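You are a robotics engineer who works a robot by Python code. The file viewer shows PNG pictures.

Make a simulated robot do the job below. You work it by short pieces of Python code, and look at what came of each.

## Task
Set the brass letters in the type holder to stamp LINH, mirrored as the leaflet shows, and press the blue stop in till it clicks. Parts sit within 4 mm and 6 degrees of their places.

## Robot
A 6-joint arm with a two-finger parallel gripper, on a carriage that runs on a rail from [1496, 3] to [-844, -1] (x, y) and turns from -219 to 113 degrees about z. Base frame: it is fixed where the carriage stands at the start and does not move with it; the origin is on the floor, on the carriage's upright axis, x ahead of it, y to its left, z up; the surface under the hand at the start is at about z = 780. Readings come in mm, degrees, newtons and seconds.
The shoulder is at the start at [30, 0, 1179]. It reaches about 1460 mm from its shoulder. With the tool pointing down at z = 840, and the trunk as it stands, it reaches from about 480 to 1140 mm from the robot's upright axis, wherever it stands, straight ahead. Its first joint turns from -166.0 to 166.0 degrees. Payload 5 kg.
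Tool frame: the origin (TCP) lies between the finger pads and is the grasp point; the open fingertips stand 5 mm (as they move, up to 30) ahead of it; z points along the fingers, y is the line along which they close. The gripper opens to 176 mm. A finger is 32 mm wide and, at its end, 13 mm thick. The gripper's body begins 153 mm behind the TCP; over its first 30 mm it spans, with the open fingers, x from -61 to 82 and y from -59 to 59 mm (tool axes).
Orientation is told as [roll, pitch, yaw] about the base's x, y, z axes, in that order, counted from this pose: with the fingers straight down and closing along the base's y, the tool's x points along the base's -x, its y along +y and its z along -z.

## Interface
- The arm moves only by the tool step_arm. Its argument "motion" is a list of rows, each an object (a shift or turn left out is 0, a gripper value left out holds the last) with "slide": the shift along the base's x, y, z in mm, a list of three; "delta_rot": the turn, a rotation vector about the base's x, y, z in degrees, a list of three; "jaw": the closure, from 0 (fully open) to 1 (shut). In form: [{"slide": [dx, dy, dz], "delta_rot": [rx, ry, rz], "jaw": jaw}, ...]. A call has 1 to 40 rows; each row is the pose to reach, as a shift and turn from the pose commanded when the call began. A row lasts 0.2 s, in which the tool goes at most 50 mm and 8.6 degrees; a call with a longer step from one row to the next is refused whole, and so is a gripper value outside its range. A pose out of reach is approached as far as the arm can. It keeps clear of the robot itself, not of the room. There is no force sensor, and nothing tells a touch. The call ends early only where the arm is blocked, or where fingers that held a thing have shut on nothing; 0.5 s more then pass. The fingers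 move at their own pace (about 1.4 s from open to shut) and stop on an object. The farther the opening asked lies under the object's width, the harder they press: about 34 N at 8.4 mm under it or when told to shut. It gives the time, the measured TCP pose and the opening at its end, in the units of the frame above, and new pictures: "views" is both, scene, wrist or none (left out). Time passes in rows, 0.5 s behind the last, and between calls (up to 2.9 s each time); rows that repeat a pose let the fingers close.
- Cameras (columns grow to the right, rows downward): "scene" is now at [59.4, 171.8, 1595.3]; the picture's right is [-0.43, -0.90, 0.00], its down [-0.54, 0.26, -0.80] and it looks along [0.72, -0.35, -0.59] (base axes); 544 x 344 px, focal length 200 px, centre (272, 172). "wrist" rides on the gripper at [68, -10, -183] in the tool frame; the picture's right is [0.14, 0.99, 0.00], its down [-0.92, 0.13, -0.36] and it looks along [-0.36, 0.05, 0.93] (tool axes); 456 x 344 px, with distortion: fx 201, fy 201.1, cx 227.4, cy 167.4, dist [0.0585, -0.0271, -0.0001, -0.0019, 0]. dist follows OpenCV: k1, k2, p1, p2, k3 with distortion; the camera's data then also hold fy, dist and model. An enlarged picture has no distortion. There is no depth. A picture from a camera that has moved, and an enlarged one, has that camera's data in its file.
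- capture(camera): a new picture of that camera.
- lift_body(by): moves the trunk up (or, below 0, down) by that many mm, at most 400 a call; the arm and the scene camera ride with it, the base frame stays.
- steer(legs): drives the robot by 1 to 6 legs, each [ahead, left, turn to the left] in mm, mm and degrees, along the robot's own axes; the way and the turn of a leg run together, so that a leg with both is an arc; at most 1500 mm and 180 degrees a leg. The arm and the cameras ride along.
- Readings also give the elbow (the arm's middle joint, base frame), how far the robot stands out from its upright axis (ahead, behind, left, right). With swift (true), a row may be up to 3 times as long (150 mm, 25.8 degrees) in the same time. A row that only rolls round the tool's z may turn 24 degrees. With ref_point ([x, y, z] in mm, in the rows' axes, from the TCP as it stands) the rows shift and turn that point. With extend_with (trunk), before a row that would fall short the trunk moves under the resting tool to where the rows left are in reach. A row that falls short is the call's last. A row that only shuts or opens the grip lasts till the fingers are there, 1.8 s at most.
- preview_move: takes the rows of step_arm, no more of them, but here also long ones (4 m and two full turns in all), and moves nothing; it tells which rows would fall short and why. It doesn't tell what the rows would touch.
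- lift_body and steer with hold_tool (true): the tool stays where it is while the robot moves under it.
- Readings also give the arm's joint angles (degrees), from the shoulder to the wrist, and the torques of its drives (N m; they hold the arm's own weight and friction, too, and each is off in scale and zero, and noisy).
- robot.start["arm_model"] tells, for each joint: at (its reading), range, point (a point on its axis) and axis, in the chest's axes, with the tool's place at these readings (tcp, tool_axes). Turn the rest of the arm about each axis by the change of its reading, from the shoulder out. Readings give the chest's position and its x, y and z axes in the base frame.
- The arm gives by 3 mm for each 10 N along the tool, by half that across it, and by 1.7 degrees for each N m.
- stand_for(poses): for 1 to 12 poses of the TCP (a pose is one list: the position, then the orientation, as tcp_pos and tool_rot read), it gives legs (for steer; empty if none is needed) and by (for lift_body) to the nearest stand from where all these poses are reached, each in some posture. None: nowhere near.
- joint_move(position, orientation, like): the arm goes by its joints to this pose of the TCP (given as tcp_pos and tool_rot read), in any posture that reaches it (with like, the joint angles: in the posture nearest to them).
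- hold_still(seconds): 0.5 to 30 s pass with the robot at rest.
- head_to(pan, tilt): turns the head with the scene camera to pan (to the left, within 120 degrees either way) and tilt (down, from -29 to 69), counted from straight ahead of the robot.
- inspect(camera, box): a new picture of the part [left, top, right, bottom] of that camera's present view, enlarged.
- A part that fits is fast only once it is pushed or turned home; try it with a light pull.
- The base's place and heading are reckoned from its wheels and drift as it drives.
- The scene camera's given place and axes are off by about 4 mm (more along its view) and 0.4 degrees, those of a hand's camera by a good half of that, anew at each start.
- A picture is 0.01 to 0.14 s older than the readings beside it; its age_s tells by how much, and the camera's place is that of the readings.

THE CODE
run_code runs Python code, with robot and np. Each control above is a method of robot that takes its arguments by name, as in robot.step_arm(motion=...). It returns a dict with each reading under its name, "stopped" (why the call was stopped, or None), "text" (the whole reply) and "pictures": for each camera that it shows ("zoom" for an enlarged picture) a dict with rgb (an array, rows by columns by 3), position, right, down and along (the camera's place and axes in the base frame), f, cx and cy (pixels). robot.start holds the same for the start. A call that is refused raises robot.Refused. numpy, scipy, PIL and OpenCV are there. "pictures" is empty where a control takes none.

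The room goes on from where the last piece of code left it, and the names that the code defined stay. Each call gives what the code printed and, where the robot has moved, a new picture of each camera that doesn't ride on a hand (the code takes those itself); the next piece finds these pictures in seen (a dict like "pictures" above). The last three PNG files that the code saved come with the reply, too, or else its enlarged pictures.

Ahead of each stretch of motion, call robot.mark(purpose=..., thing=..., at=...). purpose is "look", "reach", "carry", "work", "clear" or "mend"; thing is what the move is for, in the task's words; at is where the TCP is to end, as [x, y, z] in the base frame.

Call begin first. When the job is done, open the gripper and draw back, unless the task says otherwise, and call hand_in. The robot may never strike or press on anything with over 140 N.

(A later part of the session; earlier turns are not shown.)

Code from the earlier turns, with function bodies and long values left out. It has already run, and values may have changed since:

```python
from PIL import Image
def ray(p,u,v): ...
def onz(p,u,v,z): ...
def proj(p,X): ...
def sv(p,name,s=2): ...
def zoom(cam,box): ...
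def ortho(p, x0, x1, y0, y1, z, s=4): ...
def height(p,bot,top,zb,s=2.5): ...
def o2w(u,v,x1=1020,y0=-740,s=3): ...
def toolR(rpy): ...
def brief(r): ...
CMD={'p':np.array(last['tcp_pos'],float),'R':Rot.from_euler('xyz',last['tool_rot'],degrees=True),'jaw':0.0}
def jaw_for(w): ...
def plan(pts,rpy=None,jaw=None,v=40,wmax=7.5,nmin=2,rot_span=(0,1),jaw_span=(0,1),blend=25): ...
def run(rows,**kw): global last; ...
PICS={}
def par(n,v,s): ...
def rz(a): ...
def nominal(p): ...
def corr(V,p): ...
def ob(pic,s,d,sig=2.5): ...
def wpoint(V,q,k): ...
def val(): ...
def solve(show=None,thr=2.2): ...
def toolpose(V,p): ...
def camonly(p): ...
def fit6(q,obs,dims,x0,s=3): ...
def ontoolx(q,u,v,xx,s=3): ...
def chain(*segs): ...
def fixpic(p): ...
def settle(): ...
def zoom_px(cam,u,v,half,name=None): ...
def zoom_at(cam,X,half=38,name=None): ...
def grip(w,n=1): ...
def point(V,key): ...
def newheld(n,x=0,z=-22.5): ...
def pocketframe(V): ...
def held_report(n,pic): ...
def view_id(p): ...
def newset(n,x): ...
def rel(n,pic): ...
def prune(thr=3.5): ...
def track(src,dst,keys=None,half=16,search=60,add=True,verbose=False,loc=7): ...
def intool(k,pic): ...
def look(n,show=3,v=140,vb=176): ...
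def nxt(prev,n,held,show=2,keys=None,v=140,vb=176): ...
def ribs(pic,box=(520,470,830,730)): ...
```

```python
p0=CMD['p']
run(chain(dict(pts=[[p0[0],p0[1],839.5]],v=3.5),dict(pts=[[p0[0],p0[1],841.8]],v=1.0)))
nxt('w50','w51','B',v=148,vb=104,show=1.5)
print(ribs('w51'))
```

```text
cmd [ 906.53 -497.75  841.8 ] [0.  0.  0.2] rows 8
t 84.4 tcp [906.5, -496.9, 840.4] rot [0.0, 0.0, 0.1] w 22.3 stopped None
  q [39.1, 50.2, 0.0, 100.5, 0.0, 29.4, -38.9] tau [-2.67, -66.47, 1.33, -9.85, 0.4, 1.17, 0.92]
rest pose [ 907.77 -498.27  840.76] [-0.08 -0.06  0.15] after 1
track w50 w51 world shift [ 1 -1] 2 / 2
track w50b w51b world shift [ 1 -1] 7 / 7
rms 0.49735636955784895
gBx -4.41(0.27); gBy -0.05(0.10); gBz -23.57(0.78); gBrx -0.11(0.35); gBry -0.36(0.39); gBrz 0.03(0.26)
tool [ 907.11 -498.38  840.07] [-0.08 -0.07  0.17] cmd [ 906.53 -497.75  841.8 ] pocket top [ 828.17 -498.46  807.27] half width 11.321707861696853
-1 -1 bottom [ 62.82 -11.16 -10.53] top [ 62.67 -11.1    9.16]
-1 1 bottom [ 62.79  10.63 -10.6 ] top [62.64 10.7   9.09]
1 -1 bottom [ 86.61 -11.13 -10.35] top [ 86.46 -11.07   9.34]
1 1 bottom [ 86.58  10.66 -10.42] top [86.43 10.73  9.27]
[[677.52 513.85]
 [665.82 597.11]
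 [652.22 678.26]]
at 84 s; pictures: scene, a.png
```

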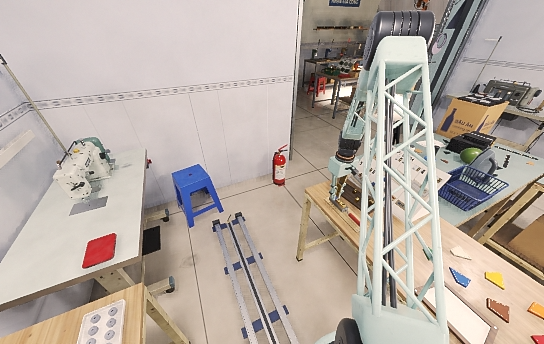

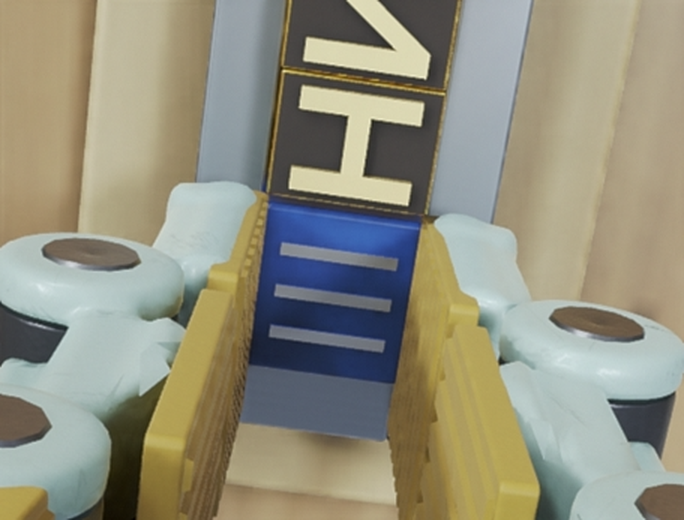

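```python
robot.mark(purpose='clear',thing='blue stop',at=[860,-470,960])
grip(36)
look('w52',3,148,104)
track('w51','w52'); track('w51b','w52b')
solve(lambda n:False)
V=val()
for n in ('w51','w52'):
    q=corr(V,PICS[n]); O,Rp=pocketframe(V)
    print(n,q['T'],[Rp.T@(onz(q,u/3,v/3,O[2]+9.5)-O) for u,v in ribs(n)])
```

```text
cmd [ 906.53 -497.75  841.8 ] [0.  0.  0.2] rows 1
t 85.2 tcp [906.2, -497.1, 840.7] rot [0.0, 0.0, 0.1] w 36.2 stopped None
  q [39.1, 50.1, 0.0, 100.4, 0.0, 29.5, -38.9] tau [-3.34, -63.66, 0.98, -8.59, 0.43, 0.74, 0.71]
rest pose [ 905.74 -498.04  841.28] [-0.02  0.01  0.11] after 1
track w51 w52 world shift [  8 -20] 2 / 2
track w51b w52b world shift [ 11 -26] 7 / 7
rms 0.49635060539225884

w51 [ 907.04 -498.37  840.08] [array([68.87, -0.22,  9.5 ]), array([74.89, -0.18,  9.5 ]), array([80.9 , -0.29,  9.5 ])]
w52 [ 907.1  -498.43  841.12] [array([68.84, -0.25,  9.5 ]), array([74.86, -0.27,  9.5 ]), array([80.85, -0.27,  9.5 ])]
at 85 s; pictures: scene, a.png
```

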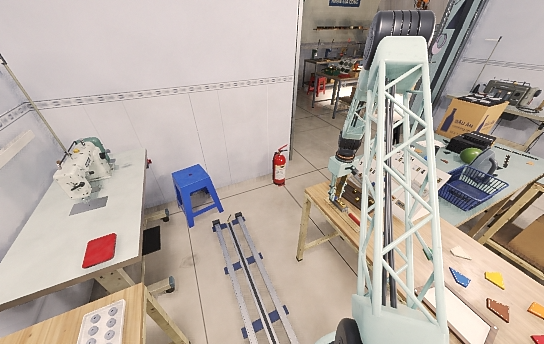

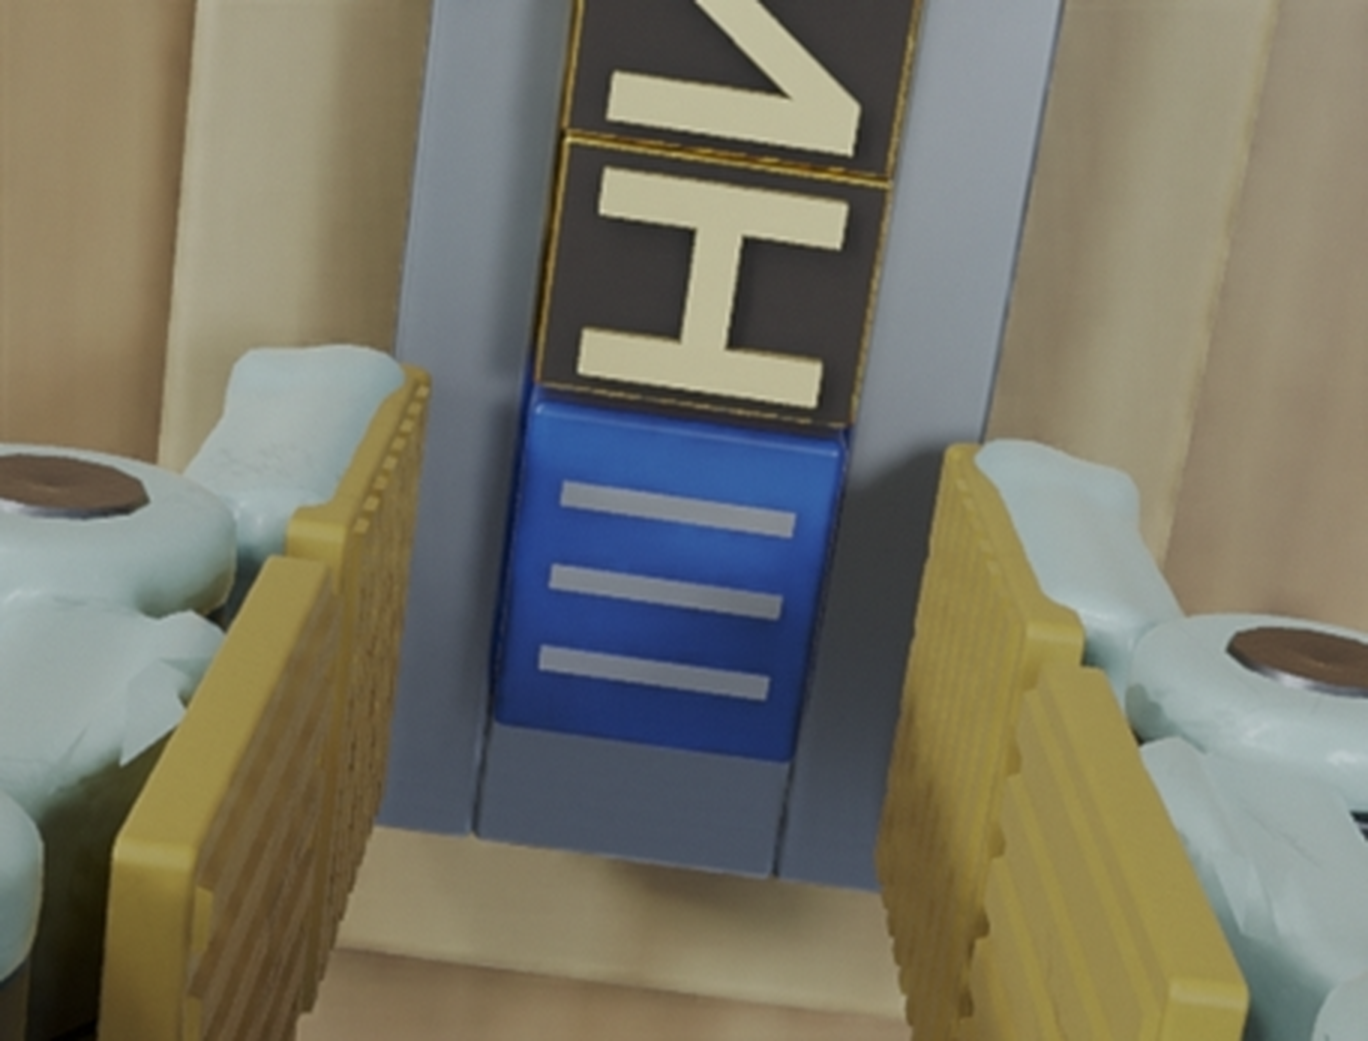

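```python
p0=CMD['p']
robot.mark(purpose='clear',thing='blue stop',at=[860,-470,990])
run(plan([p0+[0,0,70],[860,-470,990]],jaw=0.0,v=30,jaw_span=(0.25,1),blend=35))
settle()
p=zoom_at('scene',[870,-570,800],36); sv(p,'a.png',2.5)
p=zoom_at('wrist',[860,-500,815],46,'wend')
Image.fromarray(ortho(corr(val(),p),770,940,-545,-455,817,7)).save('b.png')
p=zoom_at('scene',[872,-498,810],15); sv(p,'c.png',2)
```

```text
cmd [ 860. -470.  990.] [0.  0.  0.2] rows 8
t 87.3 tcp [858.2, -471.0, 987.9] rot [-0.4, -0.2, 0.2] w 175.9 stopped None
  q [39.6, 36.8, 0.0, 106.7, -0.2, 36.1, -39.3] tau [-2.65, -57.25, 0.87, -10.85, 0.15, 0.39, 0.83]
rest pose [ 859.62 -470.42  987.81] [-0.49 -0.24  0.2 ] after 1
at 87 s; pictures: scene, a.png, b.png, c.png
```

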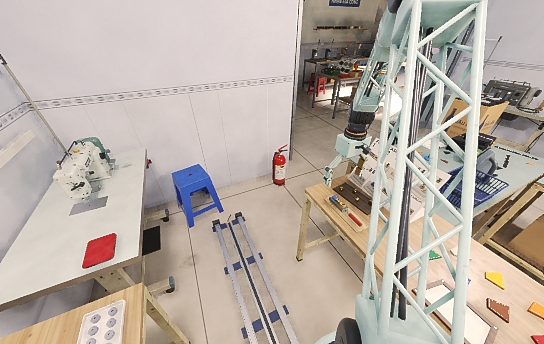

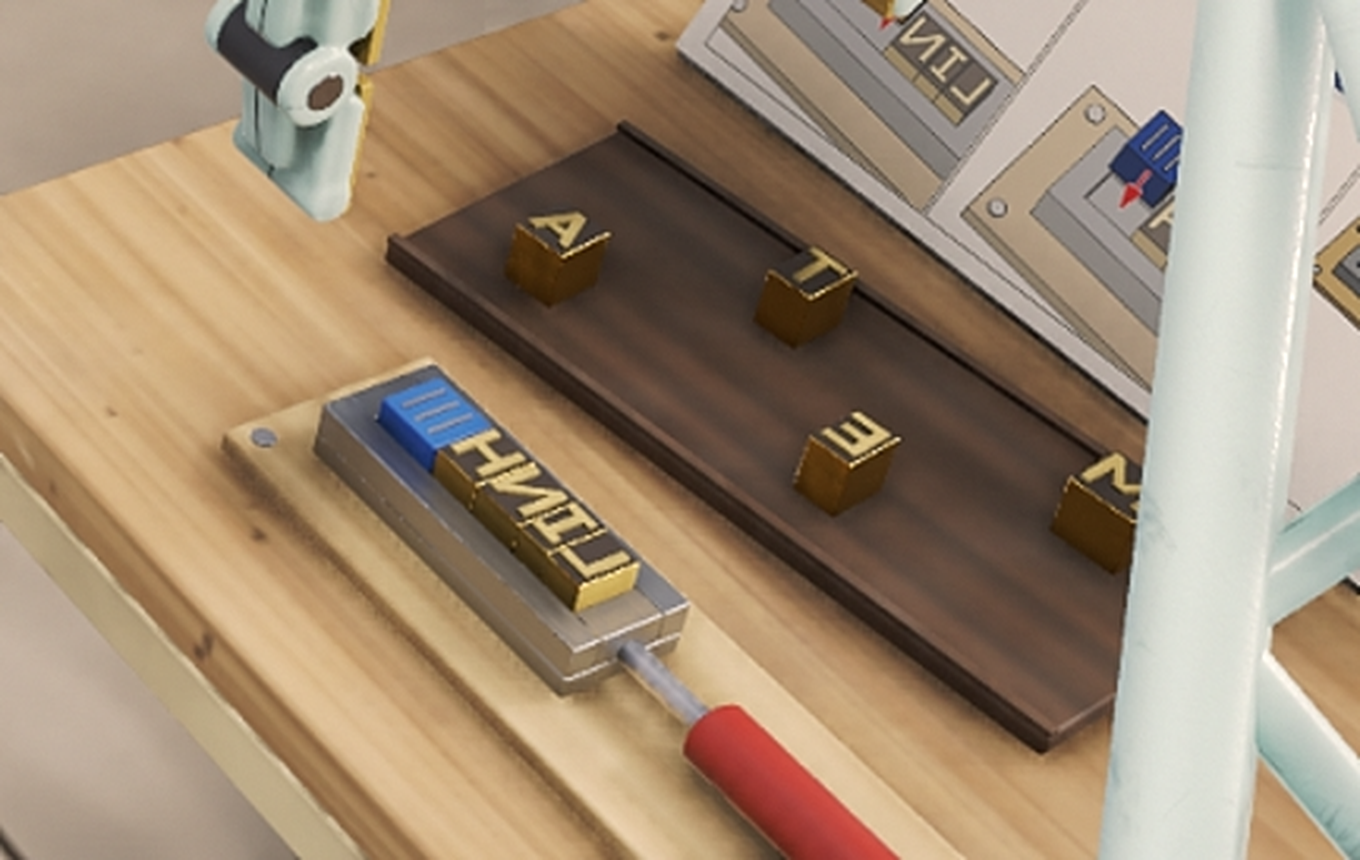

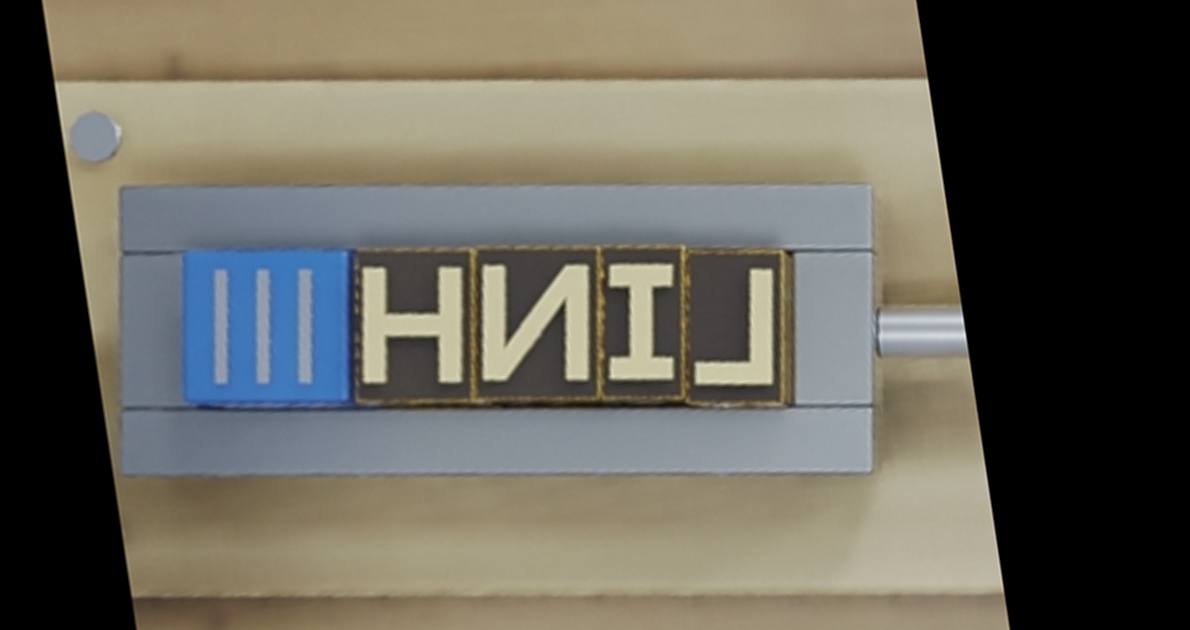

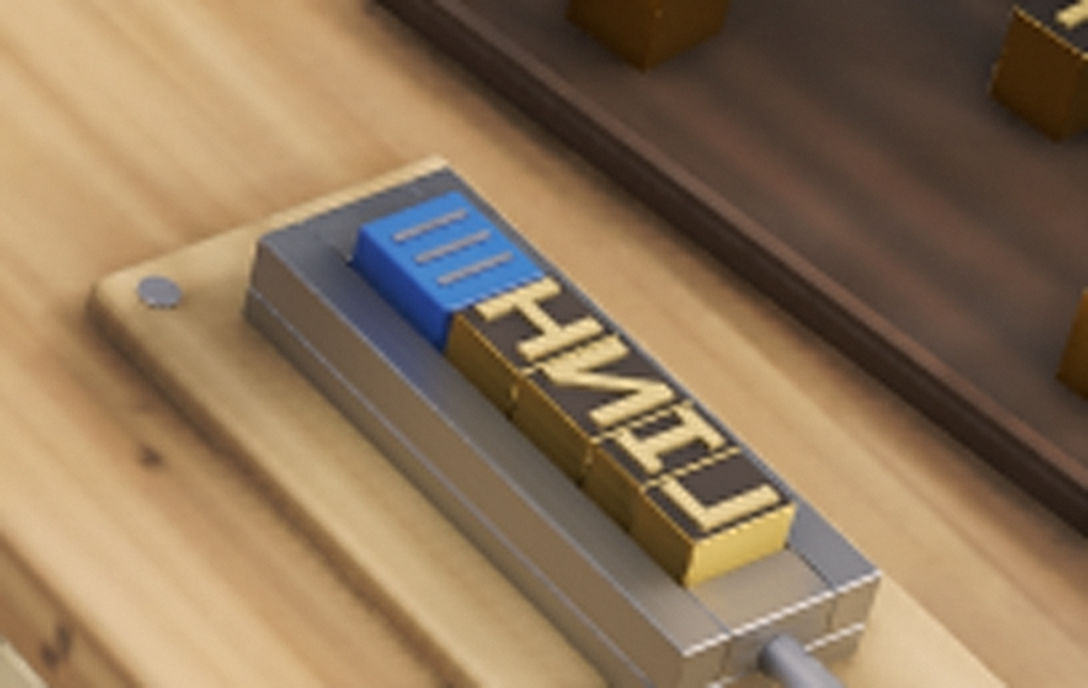

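Request:
hand_in()

```text
Handed in.
```

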